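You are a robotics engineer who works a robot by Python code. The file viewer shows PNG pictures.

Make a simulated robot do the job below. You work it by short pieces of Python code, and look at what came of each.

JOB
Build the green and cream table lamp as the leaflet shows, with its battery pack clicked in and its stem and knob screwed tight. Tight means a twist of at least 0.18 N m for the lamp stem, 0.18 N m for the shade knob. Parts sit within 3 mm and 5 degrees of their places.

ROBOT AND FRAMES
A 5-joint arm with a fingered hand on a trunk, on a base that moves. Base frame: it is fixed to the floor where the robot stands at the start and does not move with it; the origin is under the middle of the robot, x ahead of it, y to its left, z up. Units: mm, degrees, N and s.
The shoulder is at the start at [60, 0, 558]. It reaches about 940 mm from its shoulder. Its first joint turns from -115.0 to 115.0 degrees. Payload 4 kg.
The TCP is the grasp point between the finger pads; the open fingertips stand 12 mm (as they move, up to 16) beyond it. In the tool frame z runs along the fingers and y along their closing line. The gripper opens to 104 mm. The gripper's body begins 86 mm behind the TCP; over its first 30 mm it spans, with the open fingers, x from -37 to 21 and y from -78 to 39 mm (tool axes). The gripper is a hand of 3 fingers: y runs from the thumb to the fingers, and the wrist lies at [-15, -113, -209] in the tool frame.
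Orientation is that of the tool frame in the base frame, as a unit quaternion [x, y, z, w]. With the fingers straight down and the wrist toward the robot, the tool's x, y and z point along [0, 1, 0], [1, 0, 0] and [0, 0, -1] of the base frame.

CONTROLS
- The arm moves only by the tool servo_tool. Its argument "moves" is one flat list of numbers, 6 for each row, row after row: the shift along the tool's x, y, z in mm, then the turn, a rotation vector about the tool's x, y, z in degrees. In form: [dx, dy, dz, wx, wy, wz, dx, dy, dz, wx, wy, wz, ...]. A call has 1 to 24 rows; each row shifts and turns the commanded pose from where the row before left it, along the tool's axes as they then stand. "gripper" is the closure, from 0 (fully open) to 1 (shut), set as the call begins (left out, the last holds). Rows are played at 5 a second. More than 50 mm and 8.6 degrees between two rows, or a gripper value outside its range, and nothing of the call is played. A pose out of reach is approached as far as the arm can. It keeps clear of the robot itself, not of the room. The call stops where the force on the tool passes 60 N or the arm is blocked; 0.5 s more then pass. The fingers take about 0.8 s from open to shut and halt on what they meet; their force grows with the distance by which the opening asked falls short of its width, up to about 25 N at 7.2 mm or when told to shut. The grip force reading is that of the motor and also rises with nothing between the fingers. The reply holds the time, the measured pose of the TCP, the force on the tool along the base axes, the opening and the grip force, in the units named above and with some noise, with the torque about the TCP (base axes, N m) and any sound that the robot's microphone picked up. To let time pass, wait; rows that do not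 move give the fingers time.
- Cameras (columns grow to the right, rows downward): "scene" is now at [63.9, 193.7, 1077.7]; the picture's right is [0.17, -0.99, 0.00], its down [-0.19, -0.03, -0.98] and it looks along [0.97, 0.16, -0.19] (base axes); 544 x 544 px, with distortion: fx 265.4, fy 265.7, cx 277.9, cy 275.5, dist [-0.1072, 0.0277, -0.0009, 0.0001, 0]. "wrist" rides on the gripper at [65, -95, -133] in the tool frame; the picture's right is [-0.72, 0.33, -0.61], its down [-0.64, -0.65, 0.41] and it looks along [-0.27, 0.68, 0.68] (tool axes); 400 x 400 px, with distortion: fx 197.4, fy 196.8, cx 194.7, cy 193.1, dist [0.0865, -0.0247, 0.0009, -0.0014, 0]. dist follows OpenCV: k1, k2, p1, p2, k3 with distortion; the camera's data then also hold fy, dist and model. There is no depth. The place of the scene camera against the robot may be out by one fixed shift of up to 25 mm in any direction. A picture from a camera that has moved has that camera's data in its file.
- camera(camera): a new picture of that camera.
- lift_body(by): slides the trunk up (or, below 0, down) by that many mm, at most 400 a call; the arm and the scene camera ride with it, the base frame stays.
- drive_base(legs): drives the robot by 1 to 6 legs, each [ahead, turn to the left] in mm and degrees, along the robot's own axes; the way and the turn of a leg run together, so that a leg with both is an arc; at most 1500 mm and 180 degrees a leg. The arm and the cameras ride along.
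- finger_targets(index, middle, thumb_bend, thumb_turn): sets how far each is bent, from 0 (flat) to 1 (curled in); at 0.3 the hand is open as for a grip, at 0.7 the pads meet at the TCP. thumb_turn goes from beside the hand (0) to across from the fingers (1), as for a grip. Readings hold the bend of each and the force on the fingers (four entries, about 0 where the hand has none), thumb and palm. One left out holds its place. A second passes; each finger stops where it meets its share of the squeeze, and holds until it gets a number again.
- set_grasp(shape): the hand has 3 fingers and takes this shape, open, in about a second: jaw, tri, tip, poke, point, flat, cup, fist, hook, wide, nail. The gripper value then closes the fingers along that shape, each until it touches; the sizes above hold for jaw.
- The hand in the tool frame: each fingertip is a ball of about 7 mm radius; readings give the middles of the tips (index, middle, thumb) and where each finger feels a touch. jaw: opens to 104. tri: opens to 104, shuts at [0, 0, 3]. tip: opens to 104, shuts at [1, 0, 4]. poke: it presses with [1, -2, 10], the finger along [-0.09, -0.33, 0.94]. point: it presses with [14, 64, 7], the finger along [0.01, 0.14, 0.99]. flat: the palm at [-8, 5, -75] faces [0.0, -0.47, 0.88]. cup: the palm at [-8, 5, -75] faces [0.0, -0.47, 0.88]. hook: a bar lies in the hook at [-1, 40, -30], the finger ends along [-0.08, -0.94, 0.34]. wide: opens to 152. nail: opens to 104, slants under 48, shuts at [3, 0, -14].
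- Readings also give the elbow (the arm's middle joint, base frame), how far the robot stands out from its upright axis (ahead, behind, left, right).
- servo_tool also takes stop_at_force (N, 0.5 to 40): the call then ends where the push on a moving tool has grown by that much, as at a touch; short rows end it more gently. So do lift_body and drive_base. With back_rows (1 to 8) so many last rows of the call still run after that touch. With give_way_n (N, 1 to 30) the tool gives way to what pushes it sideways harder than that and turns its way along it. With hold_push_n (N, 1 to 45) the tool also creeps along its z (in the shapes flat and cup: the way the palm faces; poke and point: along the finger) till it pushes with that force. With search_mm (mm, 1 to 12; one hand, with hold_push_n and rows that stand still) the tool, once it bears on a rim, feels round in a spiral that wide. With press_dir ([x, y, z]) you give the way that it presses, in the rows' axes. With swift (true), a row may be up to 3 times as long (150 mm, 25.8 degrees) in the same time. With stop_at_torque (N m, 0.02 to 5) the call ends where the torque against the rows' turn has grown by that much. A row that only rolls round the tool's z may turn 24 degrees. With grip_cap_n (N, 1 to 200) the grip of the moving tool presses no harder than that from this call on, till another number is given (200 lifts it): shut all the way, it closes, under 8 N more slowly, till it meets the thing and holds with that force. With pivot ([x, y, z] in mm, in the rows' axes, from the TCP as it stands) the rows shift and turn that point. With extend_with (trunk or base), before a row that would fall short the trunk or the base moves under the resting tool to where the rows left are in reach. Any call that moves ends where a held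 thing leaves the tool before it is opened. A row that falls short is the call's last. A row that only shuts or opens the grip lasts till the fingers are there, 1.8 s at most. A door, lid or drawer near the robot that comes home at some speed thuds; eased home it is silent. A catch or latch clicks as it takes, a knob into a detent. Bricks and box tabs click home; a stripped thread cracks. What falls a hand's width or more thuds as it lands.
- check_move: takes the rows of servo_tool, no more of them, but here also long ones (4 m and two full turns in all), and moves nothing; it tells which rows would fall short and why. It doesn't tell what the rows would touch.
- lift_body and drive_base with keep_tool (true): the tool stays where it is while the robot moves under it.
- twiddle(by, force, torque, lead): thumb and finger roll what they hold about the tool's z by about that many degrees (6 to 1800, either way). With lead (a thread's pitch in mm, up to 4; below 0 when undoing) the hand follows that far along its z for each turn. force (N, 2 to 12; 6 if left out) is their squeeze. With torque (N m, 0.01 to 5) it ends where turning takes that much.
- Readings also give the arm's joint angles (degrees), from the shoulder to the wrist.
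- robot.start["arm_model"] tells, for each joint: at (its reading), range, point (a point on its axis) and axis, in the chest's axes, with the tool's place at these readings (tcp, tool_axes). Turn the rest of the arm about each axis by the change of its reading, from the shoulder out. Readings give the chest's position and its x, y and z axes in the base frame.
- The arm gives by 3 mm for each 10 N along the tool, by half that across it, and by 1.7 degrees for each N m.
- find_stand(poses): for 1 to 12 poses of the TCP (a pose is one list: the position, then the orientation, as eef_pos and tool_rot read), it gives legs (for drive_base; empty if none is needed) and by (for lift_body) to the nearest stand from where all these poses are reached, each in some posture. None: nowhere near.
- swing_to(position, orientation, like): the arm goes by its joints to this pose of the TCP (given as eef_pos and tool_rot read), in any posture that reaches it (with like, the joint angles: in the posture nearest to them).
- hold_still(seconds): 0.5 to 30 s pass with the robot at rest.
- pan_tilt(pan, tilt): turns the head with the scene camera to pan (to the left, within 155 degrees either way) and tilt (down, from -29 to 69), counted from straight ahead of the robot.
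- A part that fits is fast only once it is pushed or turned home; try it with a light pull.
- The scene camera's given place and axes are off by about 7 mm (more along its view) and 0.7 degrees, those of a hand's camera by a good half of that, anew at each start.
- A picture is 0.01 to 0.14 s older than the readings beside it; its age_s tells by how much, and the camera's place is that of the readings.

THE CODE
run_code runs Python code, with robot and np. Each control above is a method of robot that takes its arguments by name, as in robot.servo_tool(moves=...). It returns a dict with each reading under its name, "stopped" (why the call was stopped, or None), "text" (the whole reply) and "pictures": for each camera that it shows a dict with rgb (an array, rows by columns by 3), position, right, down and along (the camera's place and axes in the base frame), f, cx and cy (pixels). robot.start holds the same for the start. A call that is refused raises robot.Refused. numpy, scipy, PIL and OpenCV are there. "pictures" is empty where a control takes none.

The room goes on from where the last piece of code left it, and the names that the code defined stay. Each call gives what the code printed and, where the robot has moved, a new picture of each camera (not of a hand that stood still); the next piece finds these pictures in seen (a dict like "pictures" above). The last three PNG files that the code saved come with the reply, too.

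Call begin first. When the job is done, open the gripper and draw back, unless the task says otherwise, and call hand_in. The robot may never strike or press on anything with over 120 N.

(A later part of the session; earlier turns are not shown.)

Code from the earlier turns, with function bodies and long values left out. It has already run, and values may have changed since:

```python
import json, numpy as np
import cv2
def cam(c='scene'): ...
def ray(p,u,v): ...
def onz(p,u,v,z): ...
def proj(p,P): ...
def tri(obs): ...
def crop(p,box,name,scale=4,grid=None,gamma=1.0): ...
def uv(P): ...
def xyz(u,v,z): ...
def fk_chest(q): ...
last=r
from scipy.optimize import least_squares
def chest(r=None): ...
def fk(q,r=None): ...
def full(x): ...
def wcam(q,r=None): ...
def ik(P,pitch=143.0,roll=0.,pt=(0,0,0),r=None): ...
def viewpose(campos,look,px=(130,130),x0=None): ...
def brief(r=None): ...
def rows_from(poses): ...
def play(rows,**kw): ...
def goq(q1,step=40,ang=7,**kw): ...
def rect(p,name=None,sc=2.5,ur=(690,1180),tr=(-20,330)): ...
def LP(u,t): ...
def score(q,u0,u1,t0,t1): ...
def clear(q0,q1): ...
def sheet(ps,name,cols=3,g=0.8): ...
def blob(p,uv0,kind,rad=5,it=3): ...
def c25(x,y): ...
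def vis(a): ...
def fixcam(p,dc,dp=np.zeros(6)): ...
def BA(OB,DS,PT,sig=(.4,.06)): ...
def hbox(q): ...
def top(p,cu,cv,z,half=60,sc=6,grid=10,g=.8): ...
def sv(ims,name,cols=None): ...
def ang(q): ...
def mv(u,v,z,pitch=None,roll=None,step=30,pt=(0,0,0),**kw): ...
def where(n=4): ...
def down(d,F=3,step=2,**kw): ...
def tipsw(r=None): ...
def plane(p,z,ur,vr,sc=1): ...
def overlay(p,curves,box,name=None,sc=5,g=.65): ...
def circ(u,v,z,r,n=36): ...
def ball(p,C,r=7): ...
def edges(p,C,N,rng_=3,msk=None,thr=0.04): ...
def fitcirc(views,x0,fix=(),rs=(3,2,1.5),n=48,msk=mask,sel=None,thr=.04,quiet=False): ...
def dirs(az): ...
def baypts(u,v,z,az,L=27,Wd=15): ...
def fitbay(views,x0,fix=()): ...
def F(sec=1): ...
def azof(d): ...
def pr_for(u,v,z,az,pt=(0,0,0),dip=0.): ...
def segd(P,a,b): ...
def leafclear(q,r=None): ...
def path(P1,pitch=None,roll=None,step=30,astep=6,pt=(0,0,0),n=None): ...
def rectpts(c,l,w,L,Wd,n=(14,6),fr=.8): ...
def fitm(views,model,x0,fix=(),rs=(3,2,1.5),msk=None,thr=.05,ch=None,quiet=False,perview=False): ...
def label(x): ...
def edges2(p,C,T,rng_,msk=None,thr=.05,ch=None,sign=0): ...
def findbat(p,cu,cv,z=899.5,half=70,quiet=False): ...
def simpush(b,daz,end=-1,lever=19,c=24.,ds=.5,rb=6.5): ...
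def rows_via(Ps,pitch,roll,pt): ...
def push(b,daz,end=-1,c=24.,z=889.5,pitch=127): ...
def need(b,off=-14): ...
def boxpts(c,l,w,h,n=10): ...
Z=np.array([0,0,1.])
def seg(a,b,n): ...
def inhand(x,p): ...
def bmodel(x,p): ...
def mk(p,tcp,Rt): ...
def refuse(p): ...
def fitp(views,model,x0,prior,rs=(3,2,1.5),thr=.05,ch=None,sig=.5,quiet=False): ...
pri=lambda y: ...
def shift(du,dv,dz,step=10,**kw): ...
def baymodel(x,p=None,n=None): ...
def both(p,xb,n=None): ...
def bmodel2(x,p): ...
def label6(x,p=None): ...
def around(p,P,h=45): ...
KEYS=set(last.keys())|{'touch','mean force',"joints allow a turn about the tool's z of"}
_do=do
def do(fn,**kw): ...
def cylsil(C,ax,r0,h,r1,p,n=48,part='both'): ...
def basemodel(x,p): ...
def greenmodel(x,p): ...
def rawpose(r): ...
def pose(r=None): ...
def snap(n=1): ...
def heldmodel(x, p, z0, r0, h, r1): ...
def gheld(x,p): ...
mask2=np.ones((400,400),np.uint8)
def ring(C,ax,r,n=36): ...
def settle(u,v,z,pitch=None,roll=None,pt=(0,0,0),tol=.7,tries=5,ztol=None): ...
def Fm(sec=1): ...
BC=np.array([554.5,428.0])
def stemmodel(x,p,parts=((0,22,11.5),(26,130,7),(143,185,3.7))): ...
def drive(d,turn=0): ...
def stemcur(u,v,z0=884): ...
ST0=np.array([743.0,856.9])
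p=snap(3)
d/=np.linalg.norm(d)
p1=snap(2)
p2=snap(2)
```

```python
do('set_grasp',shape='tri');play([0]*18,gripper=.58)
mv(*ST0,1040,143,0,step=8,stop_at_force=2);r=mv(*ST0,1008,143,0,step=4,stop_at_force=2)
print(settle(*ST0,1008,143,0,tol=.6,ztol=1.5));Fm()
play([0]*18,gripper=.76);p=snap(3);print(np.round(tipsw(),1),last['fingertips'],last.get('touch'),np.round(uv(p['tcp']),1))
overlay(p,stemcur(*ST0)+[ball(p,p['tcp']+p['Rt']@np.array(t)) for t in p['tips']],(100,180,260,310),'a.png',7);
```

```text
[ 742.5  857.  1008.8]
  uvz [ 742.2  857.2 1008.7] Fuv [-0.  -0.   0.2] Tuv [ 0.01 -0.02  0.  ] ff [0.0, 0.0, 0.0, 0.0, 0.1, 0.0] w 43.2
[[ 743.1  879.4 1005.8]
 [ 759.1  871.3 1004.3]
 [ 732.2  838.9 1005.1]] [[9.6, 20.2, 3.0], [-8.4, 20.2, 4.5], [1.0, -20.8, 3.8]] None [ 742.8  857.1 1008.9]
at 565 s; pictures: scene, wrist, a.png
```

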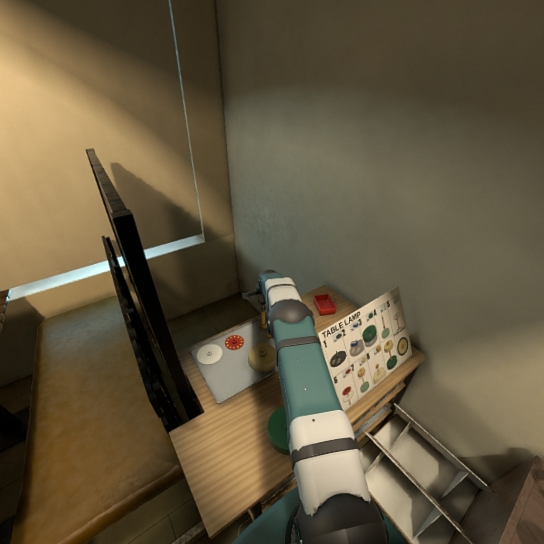

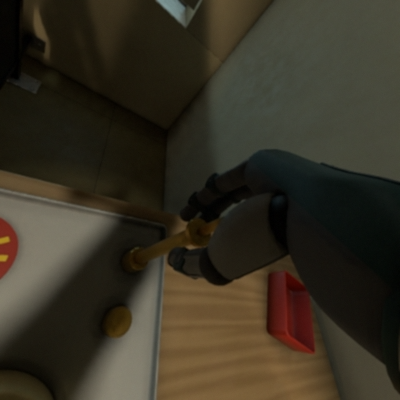

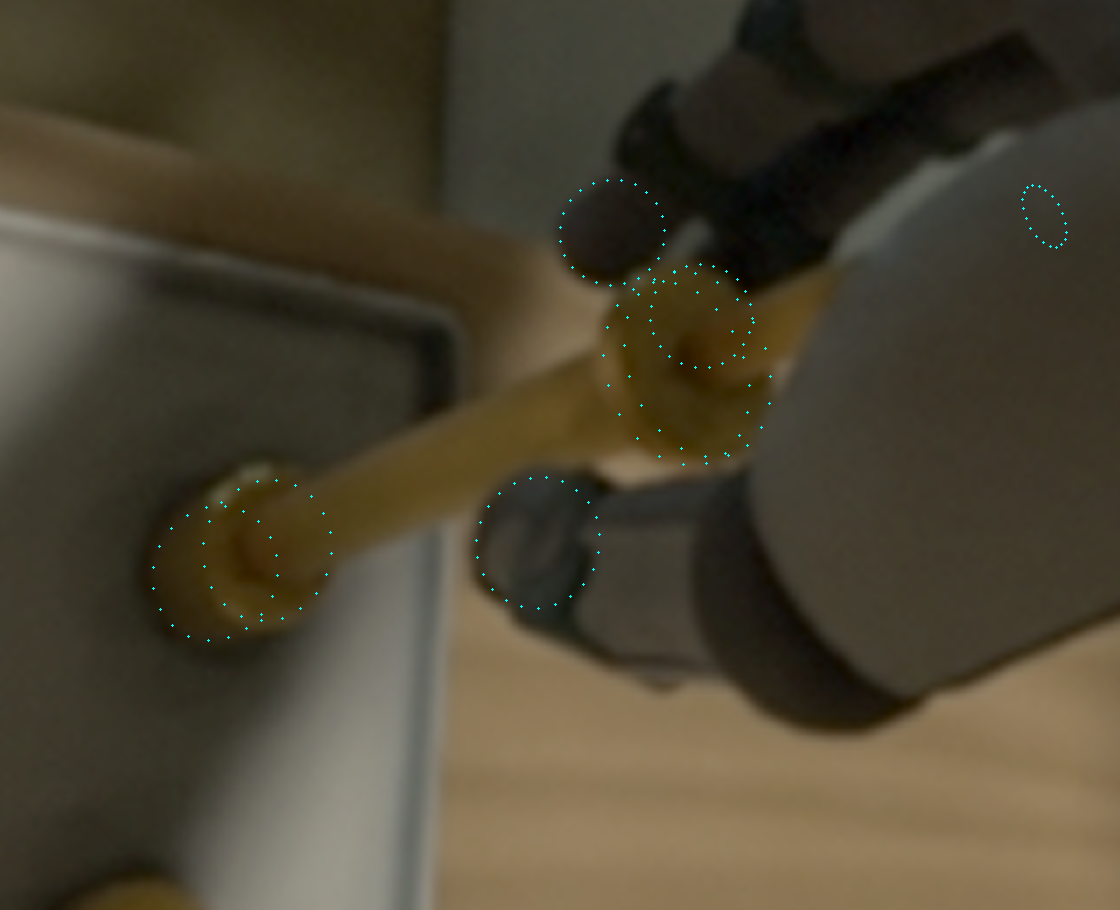

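```python
d=uv(pose()[1]@np.array([0,-1.2,0]));shift(d[0],d[1],0)
r=play([0]*48,gripper=1,grip_cap_n=6);brief();print(last['fingertips'],last['finger forces'],last.get('touch'))
p1=snap(2)
ims=[overlay(p1,[np.array([xyz(*ST0,z) for z in range(884,1073,8)])],(100,180,240,300),None,6)]
if min(last['finger forces'][0],last['finger forces'][1],last['finger forces'][4])>.8:
    r=play([0]*24,gripper=1,grip_cap_n=12);brief();print(last['fingertips'],last['finger forces'],last.get('touch'))
    shift(0,0,6,step=1.5);Fm();print(last['fingertips'],last.get('touch'));p2=snap(2)
    ims.append(overlay(p2,[np.array([xyz(*ST0,z) for z in range(884,1073,8)])],(100,180,240,300),None,6))
sv(ims,'a.png')
```

```text
t 568.3 stop None uvz [ 742.4  857.  1008.7] q [26.2, 74.5, 0.0, 42.8, 0.0, 25.8, 0.2] F [0.5, -0.4, -0.9] T [0.0, -0.02, 0.02] w 4.7 g 4.5 chestz 1292.3 {}
[[8.7, 7.8, 4.1], [-9.3, 10.8, 3.8], [-0.1, -13.1, 3.2]] [2.1, 3.4, 0.1, 0.0, 4.8, 0.0] [[5.0, 5.8, 4.2], [-6.2, 5.7, 4.1], [0.5, -8.9, -1.6]]
t 569.8 stop None uvz [ 742.6  857.1 1008.6] q [26.2, 74.5, 0.0, 42.8, 0.0, 25.7, 0.1] F [0.7, 0.4, -0.2] T [0.02, -0.07, -0.01] w 4.3 g 8.4 chestz 1292.3 {}
[[8.7, 7.8, 4.1], [-9.8, 9.6, 5.6], [0.9, -11.7, 3.5]] [3.8, 6.3, 0.0, 0.0, 8.8, 0.0] [[5.1, 4.8, 3.4], [-5.3, 5.6, 4.4], [-0.9, -7.7, -1.1]]
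  uvz [ 742.   856.4 1014.3] Fuv [ 0.2  0.4 -2.1] Tuv [ 0.06 -0.02 -0.01] ff [3.6, 6.3, 0.1, 0.0, 8.7, 0.0] w 4.3
[[8.7, 7.8, 4.1], [-9.8, 9.6, 5.6], [0.9, -11.7, 3.5]] [[4.7, 5.6, 4.1], [-5.6, 6.0, 4.8], [0.5, -7.5, -1.1]]
at 573 s; pictures: scene, wrist, a.png
```

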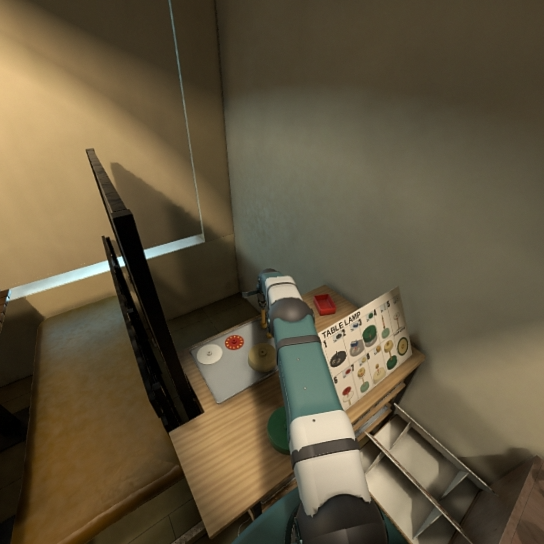

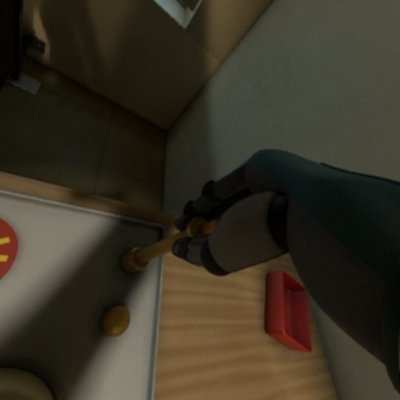

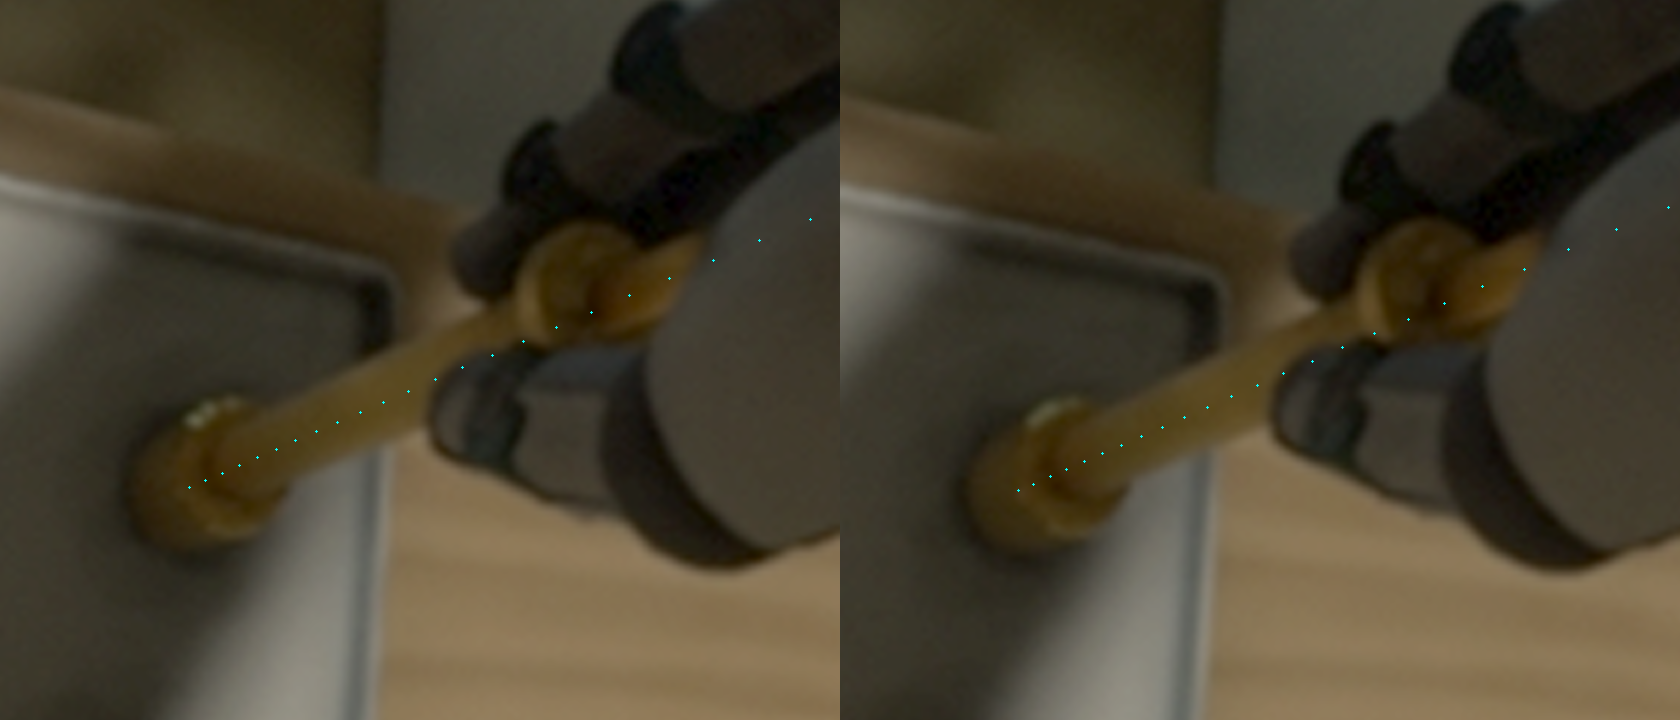

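```python
shift(0,0,40,step=8);shift(0,0,60,step=15);mv(640,640,1110,143,0,step=20);Fm();sA=snap(3)
drive(-115);Fm();sB=snap(3)
def sheld_pose(x,p):
    b=p['tcp']+p['Rt']@x[:3];g=p['tcp']+p['Rt']@np.array([x[3],x[4],0]);ax=(g-b)/np.linalg.norm(g-b);return b,ax
def sheld(x,p):
    b,ax=sheld_pose(x,p);P=[];T=[]
    def side(z,r,s_):
        c=b+z*ax;n=np.cross(ax,c-p['position']);n/=np.linalg.norm(n);P.append(c+s_*r*n);T.append(ax)
    for z in np.linspace(52,95,7): side(z,7,1);side(z,7,-1)
    for z in (6,12,18): side(z,x[5],1);side(z,x[5],-1)
    d=p['position']-b;d-=ax*(d@ax);d/=np.linalg.norm(d);e=np.cross(ax,d)
    for t in np.linspace(-1.3,1.3,11):
        rr=np.cos(t)*d+np.sin(t)*e;P.append(b+x[5]*rr);T.append(np.cross(ax,rr))
    return np.array(P),np.array(T)
xs0=np.array([0,0,124.7,-1,1.5,11.7])
spri=lambda y:(y-xs0)/np.array([10,10,.7,.8,.8,.3])
for p in (p2,sA,sB): xst=fitp([p],sheld,xs0 if p is p2 else xst,spri,rs=(4,3,2,1.5))
sv([overlay(p,[sheld(xst,p)[0]],(100,190,220,300),None,7) for p in (sA,sB)],'a.png')
```

```text
uvz [ 642.4  639.8 1105.5] Fuv [-0.  -0.1 -2. ] Tuv [ 0.02 -0.01 -0.01] ff [6.0, 8.9, 0.0, 0.1, 11.4, 0.0] w 6.6
drive None [401.4 -22.7   0. ] 60.3 [ 402.4  -20.7 1292.2]
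  uvz [ 640.2  527.  1106.3] Fuv [ 0.2 -0.1 -1.7] Tuv [0.   0.   0.03] ff [5.3, 9.0, 0.1, 0.1, 10.3, 0.0] w 5.8
[ -0.5   0.8 124.7  -0.5   2.   11.8] sd [0.4 0.4 0.7 0.5 0.7 0.2] n 33 mad 0.16
[ -4.8   5.3 124.7  -1.1   1.6  11.8] sd [0.4 0.5 0.7 0.5 0.7 0.2] n 36 mad 0.17
[ -4.7   5.4 124.7  -1.2   1.4  11.8] sd [0.4 0.4 0.7 0.5 0.7 0.2] n 36 mad 0.16
at 583 s; pictures: scene, wrist, a.png
```

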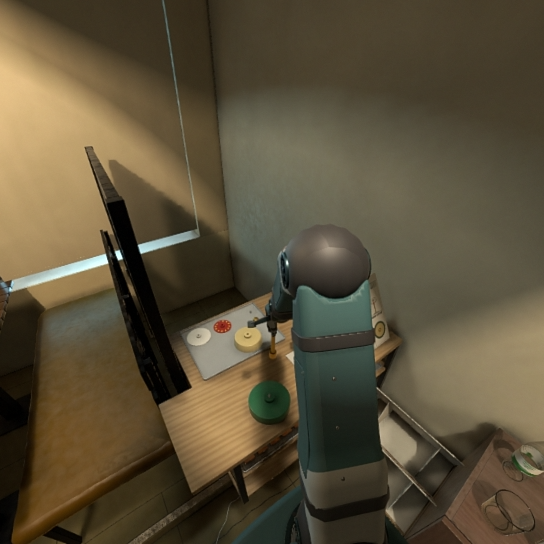

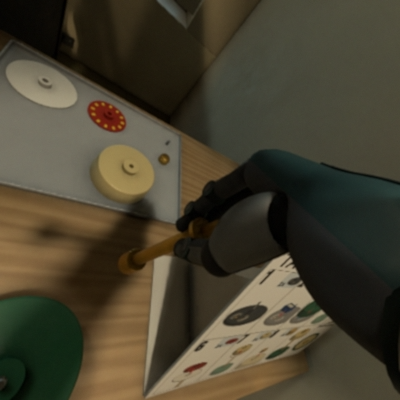

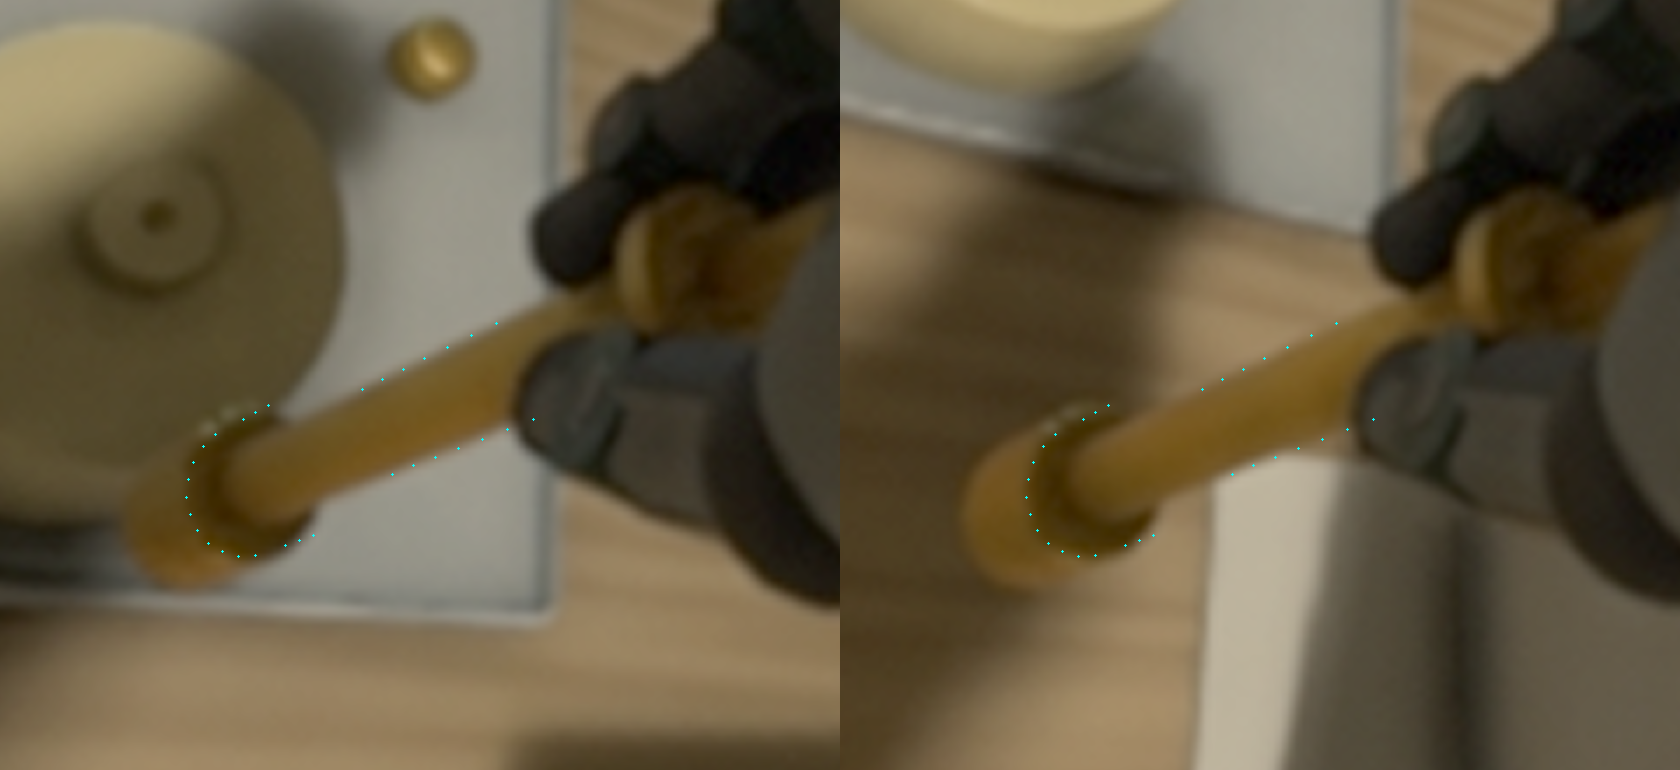

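```python
def sheld(x,p):
    b,ax=sheld_pose(x,p);P=[];T=[]
    def side(z,r,s_):
        c=b+z*ax;n=np.cross(ax,c-p['position']);n/=np.linalg.norm(n);P.append(c+s_*r*n);T.append(ax)
    for z in np.linspace(55,90,7): side(z,7,1);side(z,7,-1)
    for z in (6,12,18): side(z,x[5],1);side(z,x[5],-1)
    d=p['position']-b;d-=ax*(d@ax);d/=np.linalg.norm(d);e=np.cross(ax,d)
    for t in np.linspace(-1.3,1.3,11):
        rr=np.cos(t)*d+np.sin(t)*e;P.append(b+x[5]*rr);T.append(np.cross(ax,rr))
    return np.array(P),np.array(T)
xst=np.array([2,-6,124.7,-1,1.5,11.8])
for p in (sA,sB): xst=fitp([p],sheld,xst,spri,rs=(3,2,1.5))
def sdraw(x,p):
    b,ax=sheld_pose(x,p);return [sheld(x,p)[0],ring(b+22*ax,ax,11.5,20),ring(b+135*ax,ax,11,20),ring(b+139*ax,ax,11,20)]
b,ax=sheld_pose(xst,sB);print(uv(b),uv(ax))
sv([overlay(p,sdraw(xst,p),(100,190,220,300),None,7) for p in (sA,sB)],'a.png')
print(last['fingertips'],last['touch'])
```

```text
[  1.8  -5.3 124.8  -0.7   2.   11.6] sd [0.4 0.5 0.7 0.5 0.7 0.2] n 34 mad 0.28
[  2.5  -4.1 124.7  -1.5   1.5  11.8] sd [0.4 0.4 0.7 0.5 0.7 0.3] n 36 mad 0.22
[637.95391801 525.68676645 981.90118435] [0.0415213  0.02136628 0.99890914]
[[7.9, 6.6, 4.0], [-10.7, 8.6, 4.6], [-0.6, -11.1, 3.1]] [[4.2, 4.5, 3.4], [-6.9, 6.7, 3.8], [-1.3, -6.0, -0.3]]
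at 583 s; pictures: a.png
```

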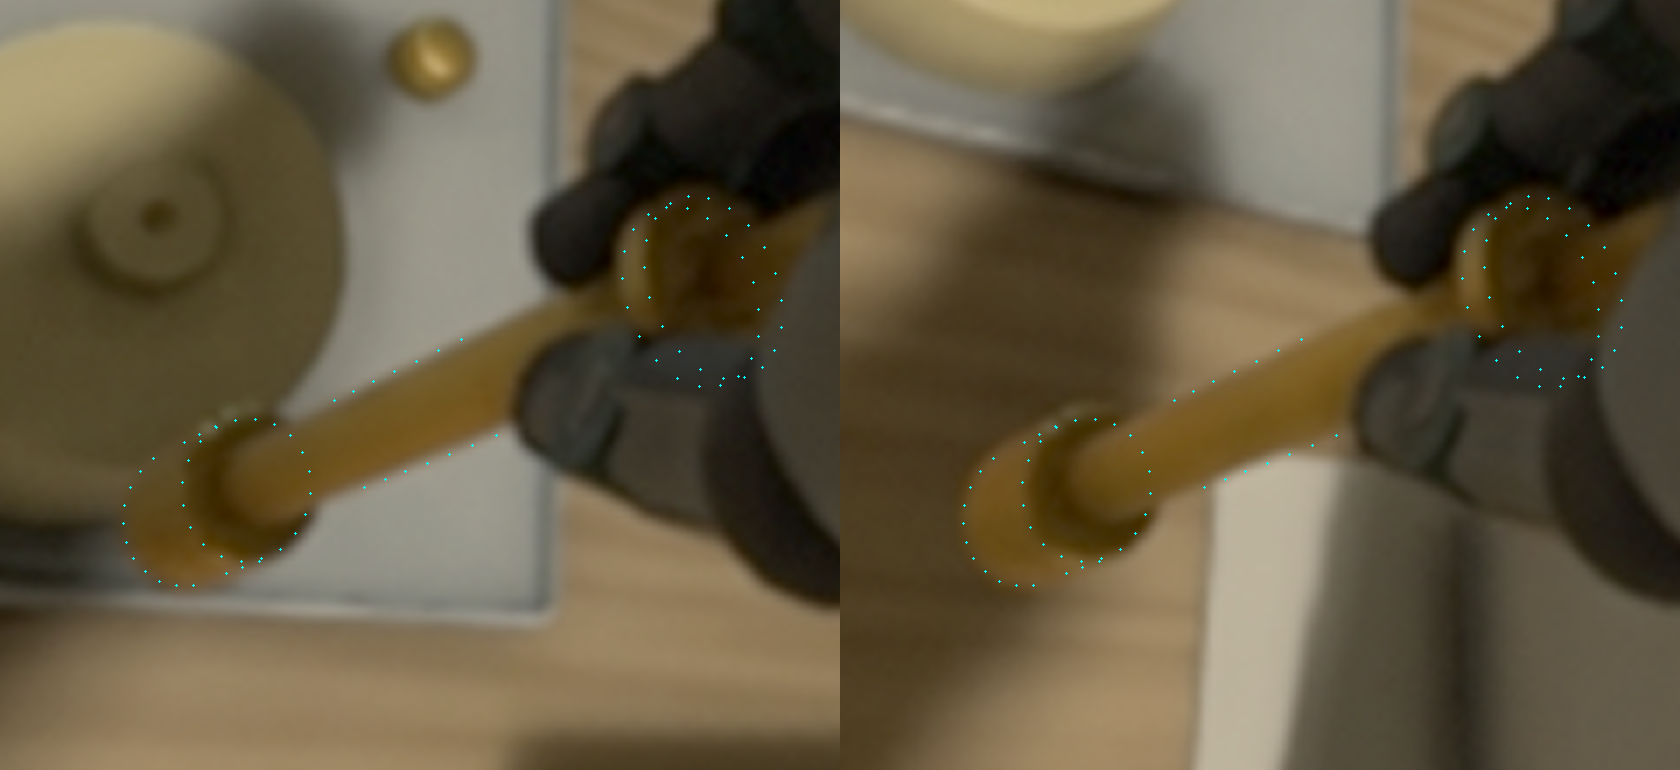

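```python
xs0=np.array([2,-5,124.7,-1,1.7,12.]);spri=lambda y:(y-xs0)/np.array([10,10,.7,.8,.8,.4])
def pr_plumb(u,v,z,pt,axt):
    def f(x):
        q,e=ik(xyz(u,v,z),x[0],x[1],pt);a=fk(q)[1]@axt;return a[:2]*100
    return least_squares(f,[143,0.5],diff_step=1e-3).x
def st_ax(x): a=np.array([x[3]-x[0],x[4]-x[1],-x[2]]);return a/np.linalg.norm(a)
pr=pr_plumb(*BC,960,xst[:3],st_ax(xst));print(pr)
mv(560,480,985,*pr,pt=xst[:3],step=15);mv(*BC,975,*pr,pt=xst[:3],step=12);s1=snap(3)
def gmodel(x,p):
    P,T=cylsil(xyz(x[0],x[1],884),Z,69.6,36.3,69.1,p,40);return P,T
def hubmodel(x,p):
    C=circ(x[0],x[1],936.3,16.7,24);return C,np.cross(Z,C-xyz(x[0],x[1],936.3))/16.7
mask3=mask2.copy();cv2.line(mask3,(125,263),(190,232),0,30)
def look(p):
    global xst
    xst=fitp([p],sheld,xst,spri,rs=(3,2,1.5));b,ax=sheld_pose(xst,p)
    g=fitm([p],gmodel,BC,msk=mask3,perview=True,quiet=True)
    print('bottom',np.round(uv(b),1),'axis deg',np.round(np.degrees(uv(ax)[:2]),1),'cover',np.round(g,1),'err',np.round(g-uv(b)[:2],1))
    return uv(b),g
b,g=look(s1)
mv(*BC,955,*pr,pt=xst[:3],step=5,stop_at_force=2);s2=snap(3);b,g2=look(s2)
sv([overlay(p,sdraw(xst,p)+[gmodel(gg,p)[0],hubmodel(gg,p)[0],circ(*gg,947.5,3.5,12)],(50,190,200,340),None,6) for p,gg in ((s1,g),(s2,g2))],'a.png')
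```

```text
[140.39240108  -2.86833477]
[  3.5  -3.9 124.7  -1.6   1.6  12.3] sd [0.4 0.5 0.7 0.5 0.7 0.3] n 36 mad 0.25
bottom [553.7 428.1 974.4] axis deg [ 0.3 -0.1] cover [555.7 428.6] err [2.1 0.5]
[  3.1  -3.6 124.7  -1.4   1.6  12.5] sd [0.4 0.4 0.7 0.5 0.7 0.3] n 36 mad 0.18
bottom [554.7 427.4 955.9] axis deg [ 0.2 -0.1] cover [555.3 428.9] err [0.6 1.5]
at 589 s; pictures: scene, wrist, a.png
```

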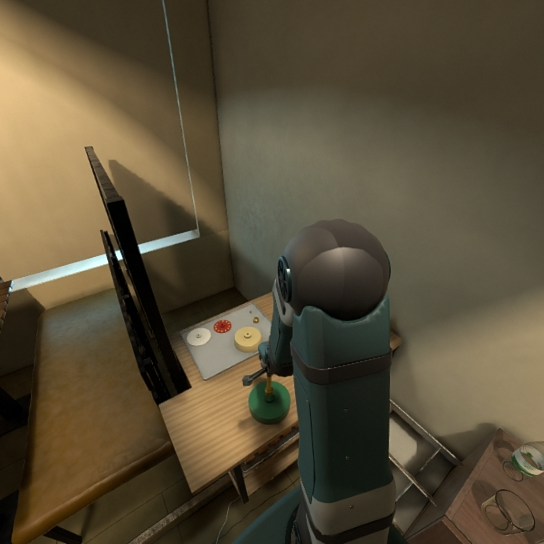

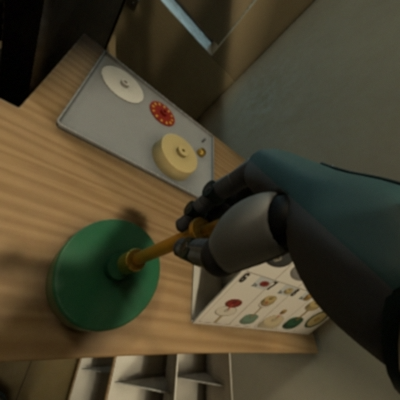

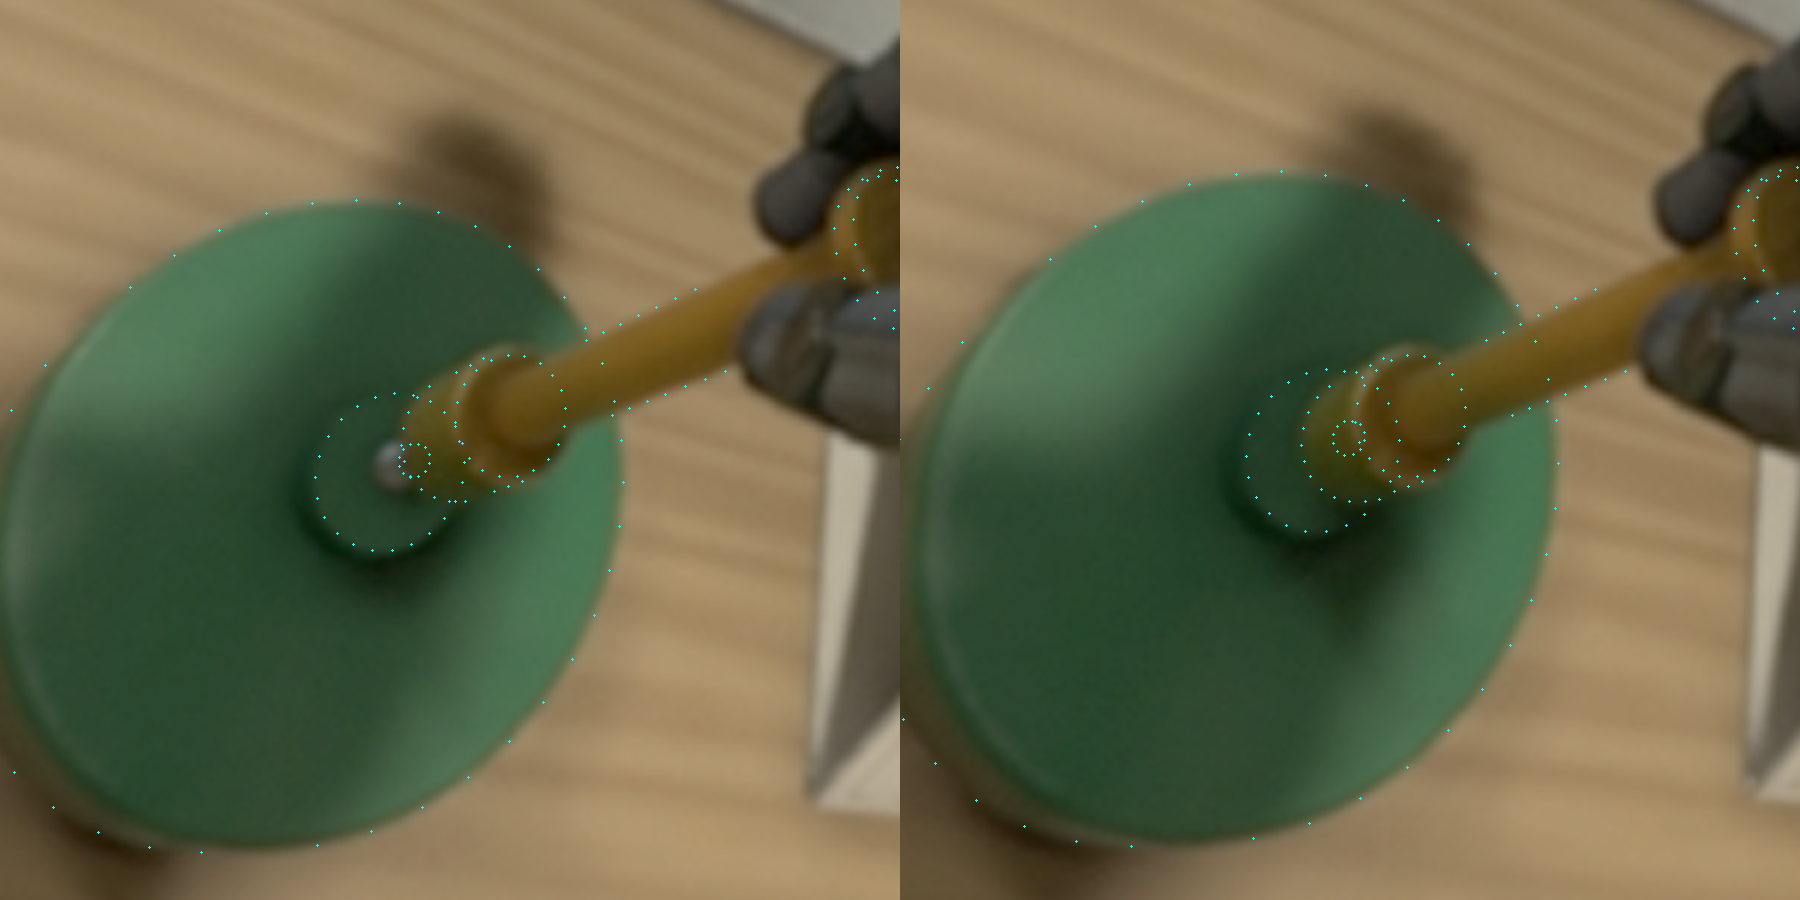

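```python
shift(0,.9,0);Fm()
r=shift(0,0,-18,step=.8,stop_at_force=2.2);Fm();s3=snap(3);b,g=look(s3)
print(r['text'])
overlay(s3,sdraw(xst,s3)+[hubmodel(BC,s3)[0]],(80,210,200,310),'a.png',8);
```

```text
uvz [ 552.5  426.1 1081.9] Fuv [-0.3 -0.1 -1.7] Tuv [ 0.01 -0.03  0.  ] ff [6.3, 9.1, 0.0, 0.0, 11.1, 0.0] w 5.7
   >> servo_tool {'stopped in row 13': "the force on the tool changed by as much as was asked; the commanded pose now lies on the row's line, as far along as the tool got"}
STOPPED stopped in row 13: the force on the tool changed by as much as was asked; the commanded pose now lies on the row's line, as far along as the tool got
  uvz [ 552.3  427.  1072.1] Fuv [-0.1  0.2 -0.9] Tuv [-0.02  0.02  0.  ] ff [6.3, 9.1, 0.0, 0.0, 11.3, 0.1] w 5.7
[  3.4  -4.3 124.7  -1.3   1.7  12.4] sd [0.4 0.4 0.7 0.5 0.7 0.3] n 36 mad 0.13
bottom [553.6 428.5 947.3] axis deg [0.5 0.1] cover [555.8 428.8] err [2.3 0.3]
time: 593.7
eef_pos: [690.4, 103.4, 1072.1]
tool_rot: [0.421, 0.907, 0.013, 0.023]
wrist_force: [0.4, 0.1, -0.4]
torque: [0.0, 0.03, -0.02]
width: 5.7
grip_force: 11.9
shape: tri
bend: [0.7, 0.69, 0.67, 1.0]
finger forces: [6.3, 9.1, 0.1, 0.0, 11.3, 0.0]
fingertips: [[7.9, 6.6, 4.0], [-10.7, 8.6, 4.6], [0.1, -11.1, 3.3]]
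touch: [[2.9, 4.6, 3.2], [-7.2, 6.1, 3.7], [-0.9, -5.7, 2.6]]
joint angles: [22.3, 19.2, 0.0, 142.3, 0.0, -21.0, -2.8]
elbow: [485.2, -73.4, 1601.4]
joints allow a turn about the tool's z of: [0.0, 0.0]
trunk travel left (down, up): [-806.0, 184.0]
robot x, y, heading: [339.3, -215.6, 60.3]
stands out: [496.0, 286.0, 326.0, 326.0]
chest position: [341.9, -214.9, 1292.6]
chest axes: [[0.4958, 0.8684, -0.0001], [-0.8684, 0.4958, 0.0], [0.0, 0.0001, 1.0]]
head pan, tilt: [-34.9, 34.9]
stopped in row 13: the force on the tool changed by as much as was asked; the commanded pose now lies on the row's line, as far along as the tool got
at 595 s; pictures: scene, wrist, a.png
```

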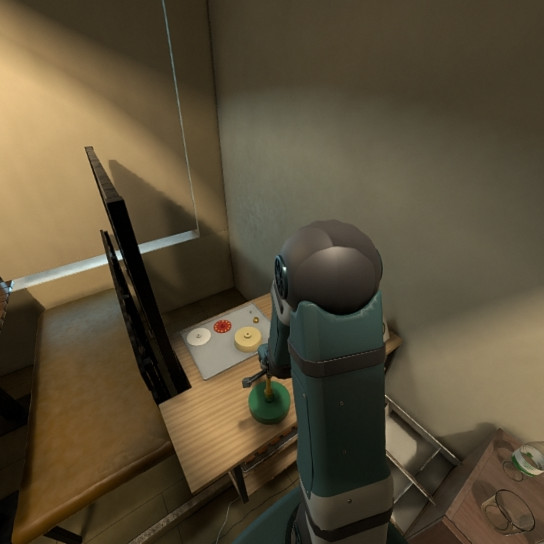

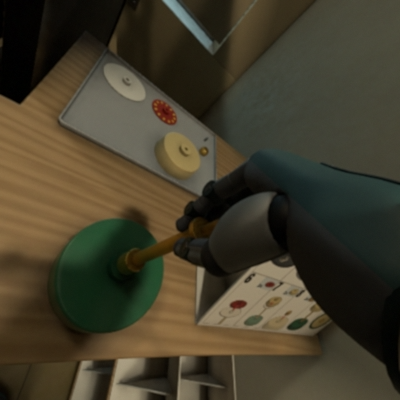

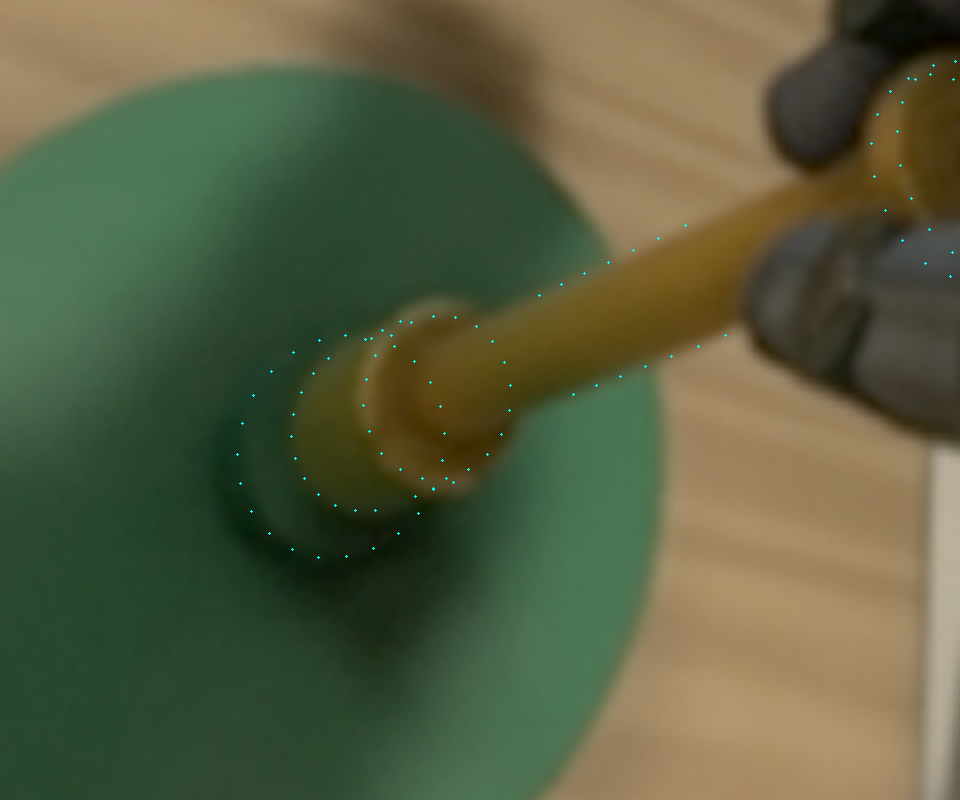

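```python
def probe(du,dv,up=3,dn=14):
    global xst
    shift(0,0,up,step=1.5);shift(du,dv,0);p=snap(2);xst=fitp([p],sheld,xst,spri,rs=(2,1.5),quiet=True);b0=uv(sheld_pose(xst,p)[0]);g=fitm([p],gmodel,BC,msk=mask3,perview=True,quiet=True)
    r=shift(0,0,-dn,step=.6,stop_at_force=2.2);f=Fm(.6);p=snap(2);xst=fitp([p],sheld,xst,spri,rs=(2,1.5),quiet=True);b=uv(sheld_pose(xst,p)[0]);g2=fitm([p],gmodel,BC,msk=mask3,perview=True,quiet=True)
    print('before',np.round(b0,1),'rel',np.round(b0[:2]-g,1),'after',np.round(b,1),'rel',np.round(b[:2]-g2,1),'inhand',np.round(xst[:2],1))
    return p,b
_do2=do
def do(fn,**kw):
    r=_do(fn,**kw)
    ex={k:r[k] for k in r if k not in KEYS and not k.startswith('stopped')}
    if ex: print('   >>',fn,ex)
    return r
def play(rows,**kw):
    rows=np.array(rows,float).reshape(-1,6)
    for i in range(0,len(rows),24):
        r=do('servo_tool',moves=[float(x) for x in rows[i:i+24].ravel()],**kw)
        if r['stopped']: print('STOP',r['stopped'][:60]);break
    return r
p,b=probe(1.4,0)
overlay(p,sdraw(xst,p)+[hubmodel(BC,p)[0]],(80,210,200,310),'a.png',8);
```

```text
STOP stopped in row 17: the force on the tool changed by as much 
  uvz [ 553.2  426.5 1065.5] Fuv [-4.  -0.1 -2. ] Tuv [ 0.01 -0.03  0.  ] ff [6.9, 7.7, 0.0, 0.1, 11.8, 0.1] w 5.9
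before [555.  429.1 951.3] rel [-0.7 -0.1] after [555.2 428.5 941.5] rel [-0.3  0.3] inhand [ 2.9 -3.2]
at 602 s; pictures: scene, wrist, a.png
```

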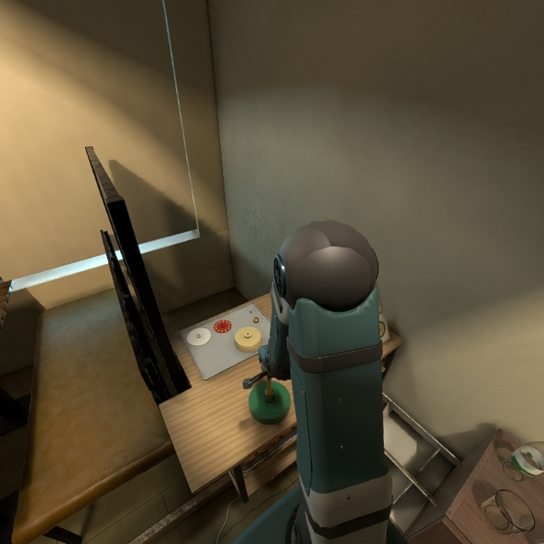

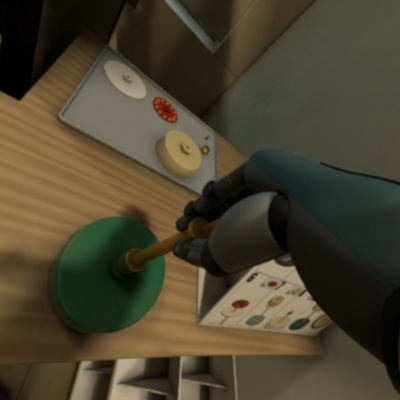

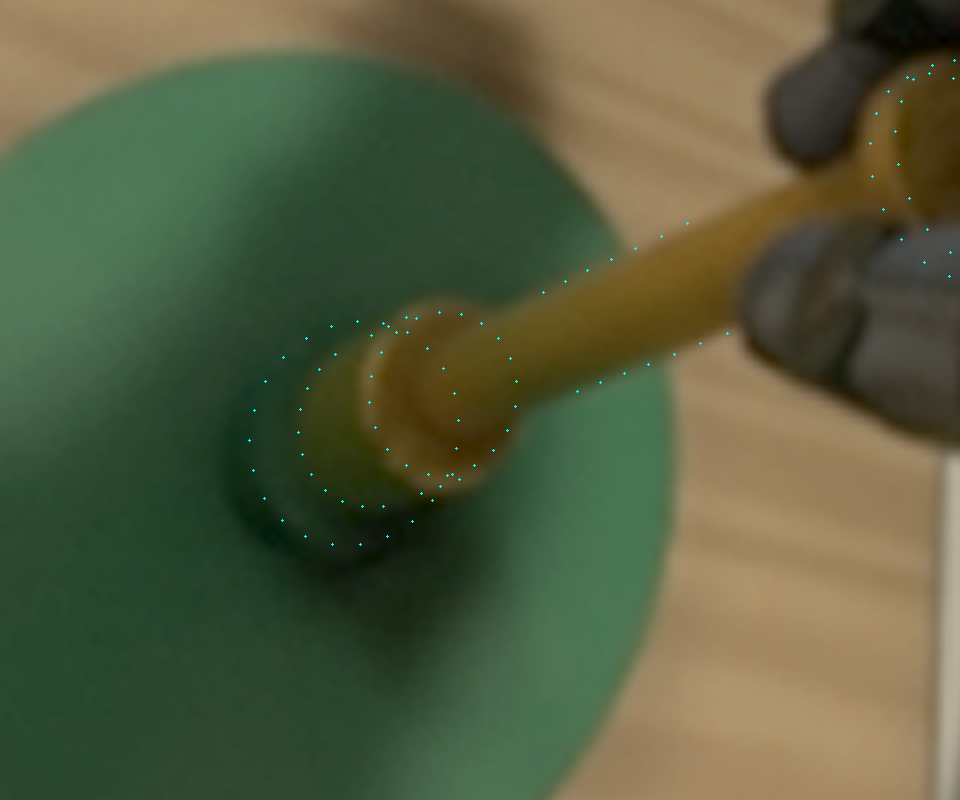

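```python
shift(-1.2,0,0);f=Fm()
shift(0,0,-1.5,step=.75);f=Fm();shift(0,0,1.5,step=.75);f=Fm();shift(0,0,1.5,step=.75);f=Fm();shift(0,0,-1.5,step=.75);f=Fm()
print(last['fingertips'],last['touch'])
```

```text
uvz [ 553.   426.6 1065.6] Fuv [-0.7 -0.7 -2.6] Tuv [-0.01  0.03  0.02] ff [6.0, 8.8, 0.1, 0.0, 11.3, 0.0] w 5.9
  uvz [ 553.1  426.8 1065.4] Fuv [-2.4 -2.1 -0.8] Tuv [-0.01  0.    0.02] ff [5.0, 8.3, 0.0, 0.1, 12.2, 0.0] w 5.8
  uvz [ 553.   426.6 1065.6] Fuv [-1.1 -0.9 -2.8] Tuv [ 0.   -0.01 -0.04] ff [4.8, 9.0, 0.0, 0.0, 11.5, 0.0] w 5.8
  uvz [ 554.   428.  1067.4] Fuv [ 0.1  0.1 -2.5] Tuv [-0.01  0.    0.01] ff [5.2, 9.9, 0.0, 0.0, 11.1, 0.1] w 5.8
  uvz [ 553.   426.5 1066.7] Fuv [ 0.   0.1 -1.7] Tuv [ 0.01  0.   -0.01] ff [5.0, 9.8, 0.0, 0.1, 12.1, 0.0] w 5.4
[[9.4, 6.6, 4.2], [-9.7, 9.1, 3.7], [-0.7, -11.0, 1.7]] [[4.7, 5.0, 3.3], [-7.0, 5.9, 3.4], [-0.9, -6.1, 2.6]]
at 610 s; pictures: scene, wrist
```

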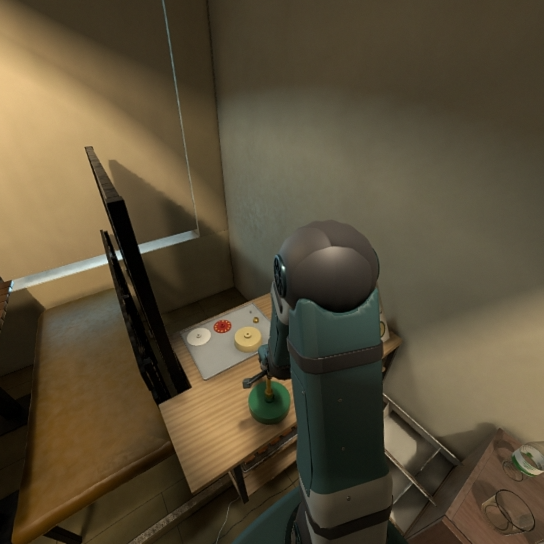

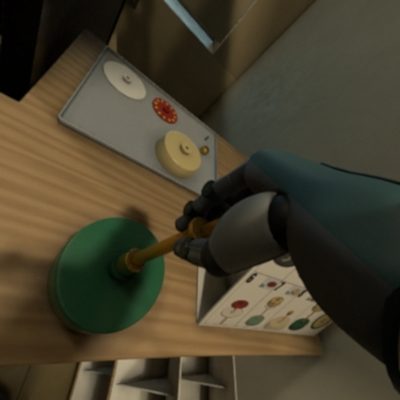

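```python
shift(-.8,-.8,0)
for i in range(8):
    shift(0,0,-1.0);f=Fm()
    if np.hypot(f[0],f[1])>.8: shift(np.clip(f[0]*.3,-1,1),np.clip(f[1]*.3,-1,1),0);f=Fm()
    if f[2]>2.5: break
p=snap(2);xst=fitp([p],sheld,xst,spri,rs=(2,1.5));b,ax=sheld_pose(xst,p);print(np.round(uv(b),1),np.round(np.degrees(uv(ax)[:2]),1))
overlay(p,sdraw(xst,p)+[hubmodel(BC,p)[0]],(80,210,200,310),'a.png',8);
```

```text
uvz [ 552.6  426.5 1066.2] Fuv [ 0.   0.  -1.2] Tuv [ 0.   -0.01 -0.01] ff [5.1, 8.9, 0.1, 0.0, 11.4, 0.1] w 5.3
  uvz [ 552.6  426.4 1065.9] Fuv [-0.4  0.1  2.2] Tuv [0.02 0.01 0.  ] ff [5.3, 9.0, 0.1, 0.0, 11.8, 0.0] w 5.4
  uvz [ 552.5  426.2 1065.8] Fuv [-0.5 -0.2  3. ] Tuv [-0.    0.02 -0.01] ff [5.9, 9.3, 0.0, 0.0, 12.2, 0.0] w 5.1
[  2.9  -3.4 124.7  -1.1   1.7  12.4] sd [0.4 0.4 0.7 0.5 0.7 0.3] n 37 mad 0.14
[554.6 428.3 940.6] [-0.  -0.1]
at 615 s; pictures: scene, wrist, a.png
```

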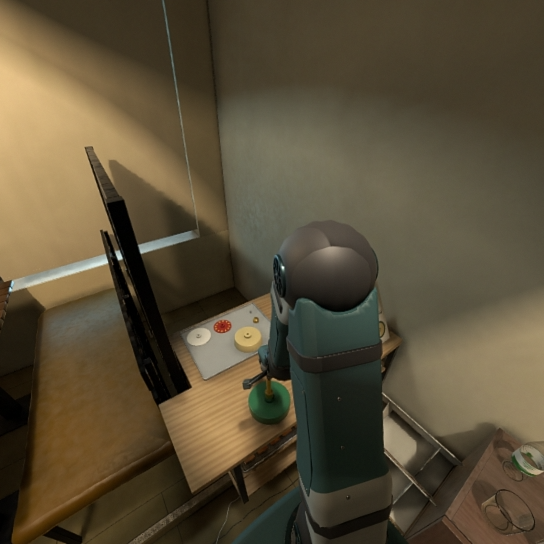

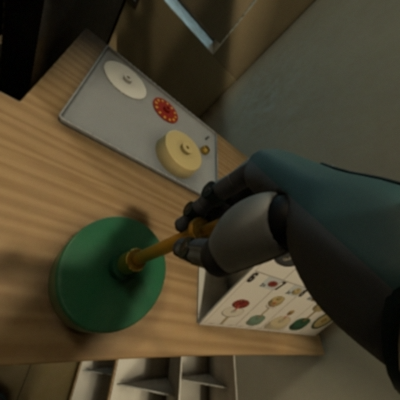

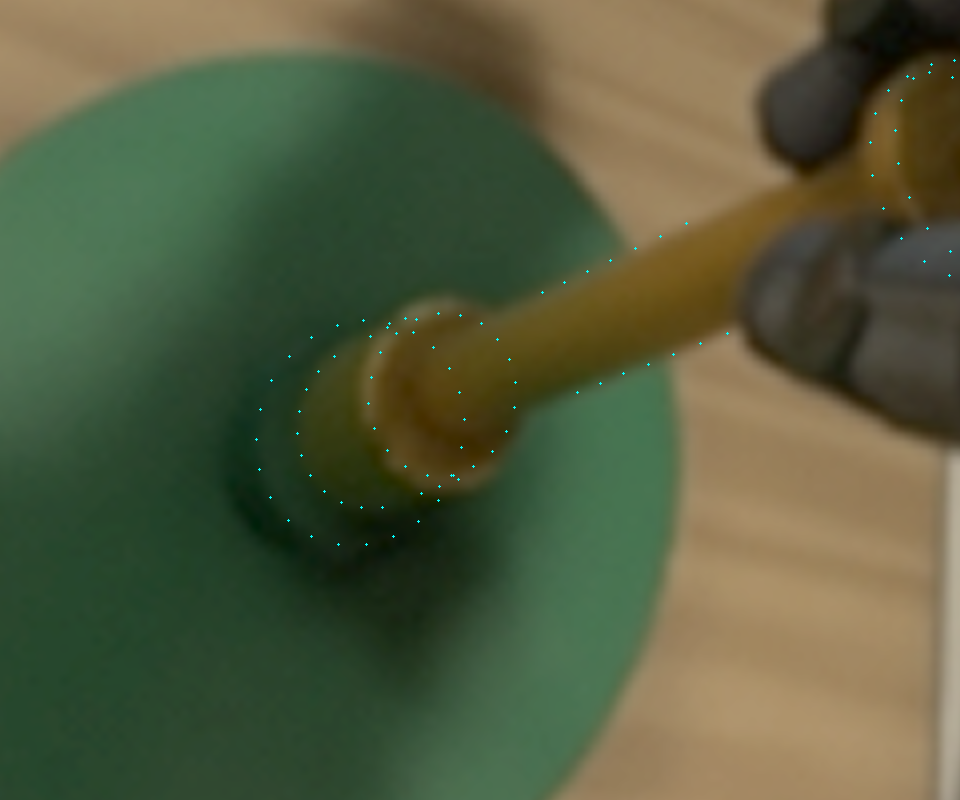

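```python
shift(0,0,1);Fm()
play([0]*30,gripper=.78);Fm();print(last['fingertips'],last.get('touch'));pa=snap(2)
play([0]*18,gripper=.55);mv(*BC,1110,143,0,step=10,stop_at_force=2);mv(*BC,1160,143,0,step=10);pb=snap(2)
def stemcur(u,v,z0): return [circ(u,v,z0+z,r,20) for z,r in((0,12.5),(22,12.5),(135,11.5),(139,11.5),(188,3))]
sv([overlay(p,stemcur(*BC,941),(90,190,240,310),None,6) for p in (pa,pb)],'a.png')
```

```text
uvz [ 552.6  426.2 1066. ] Fuv [-0.2 -0.1  3.1] Tuv [0.03 0.03 0.03] ff [7.1, 9.1, 0.0, 0.1, 12.2, 0.0] w 4.8
  uvz [ 552.7  426.1 1066.5] Fuv [-0.1 -0.1  0.2] Tuv [ 0.03  0.01 -0.04] ff [0.0, 0.0, 0.0, 0.0, 0.0, 0.0] w 23.1
[[8.4, 18.4, 4.0], [-8.6, 19.2, 3.5], [-0.5, -19.9, 2.4]] None
at 626 s; pictures: scene, wrist, a.png
```

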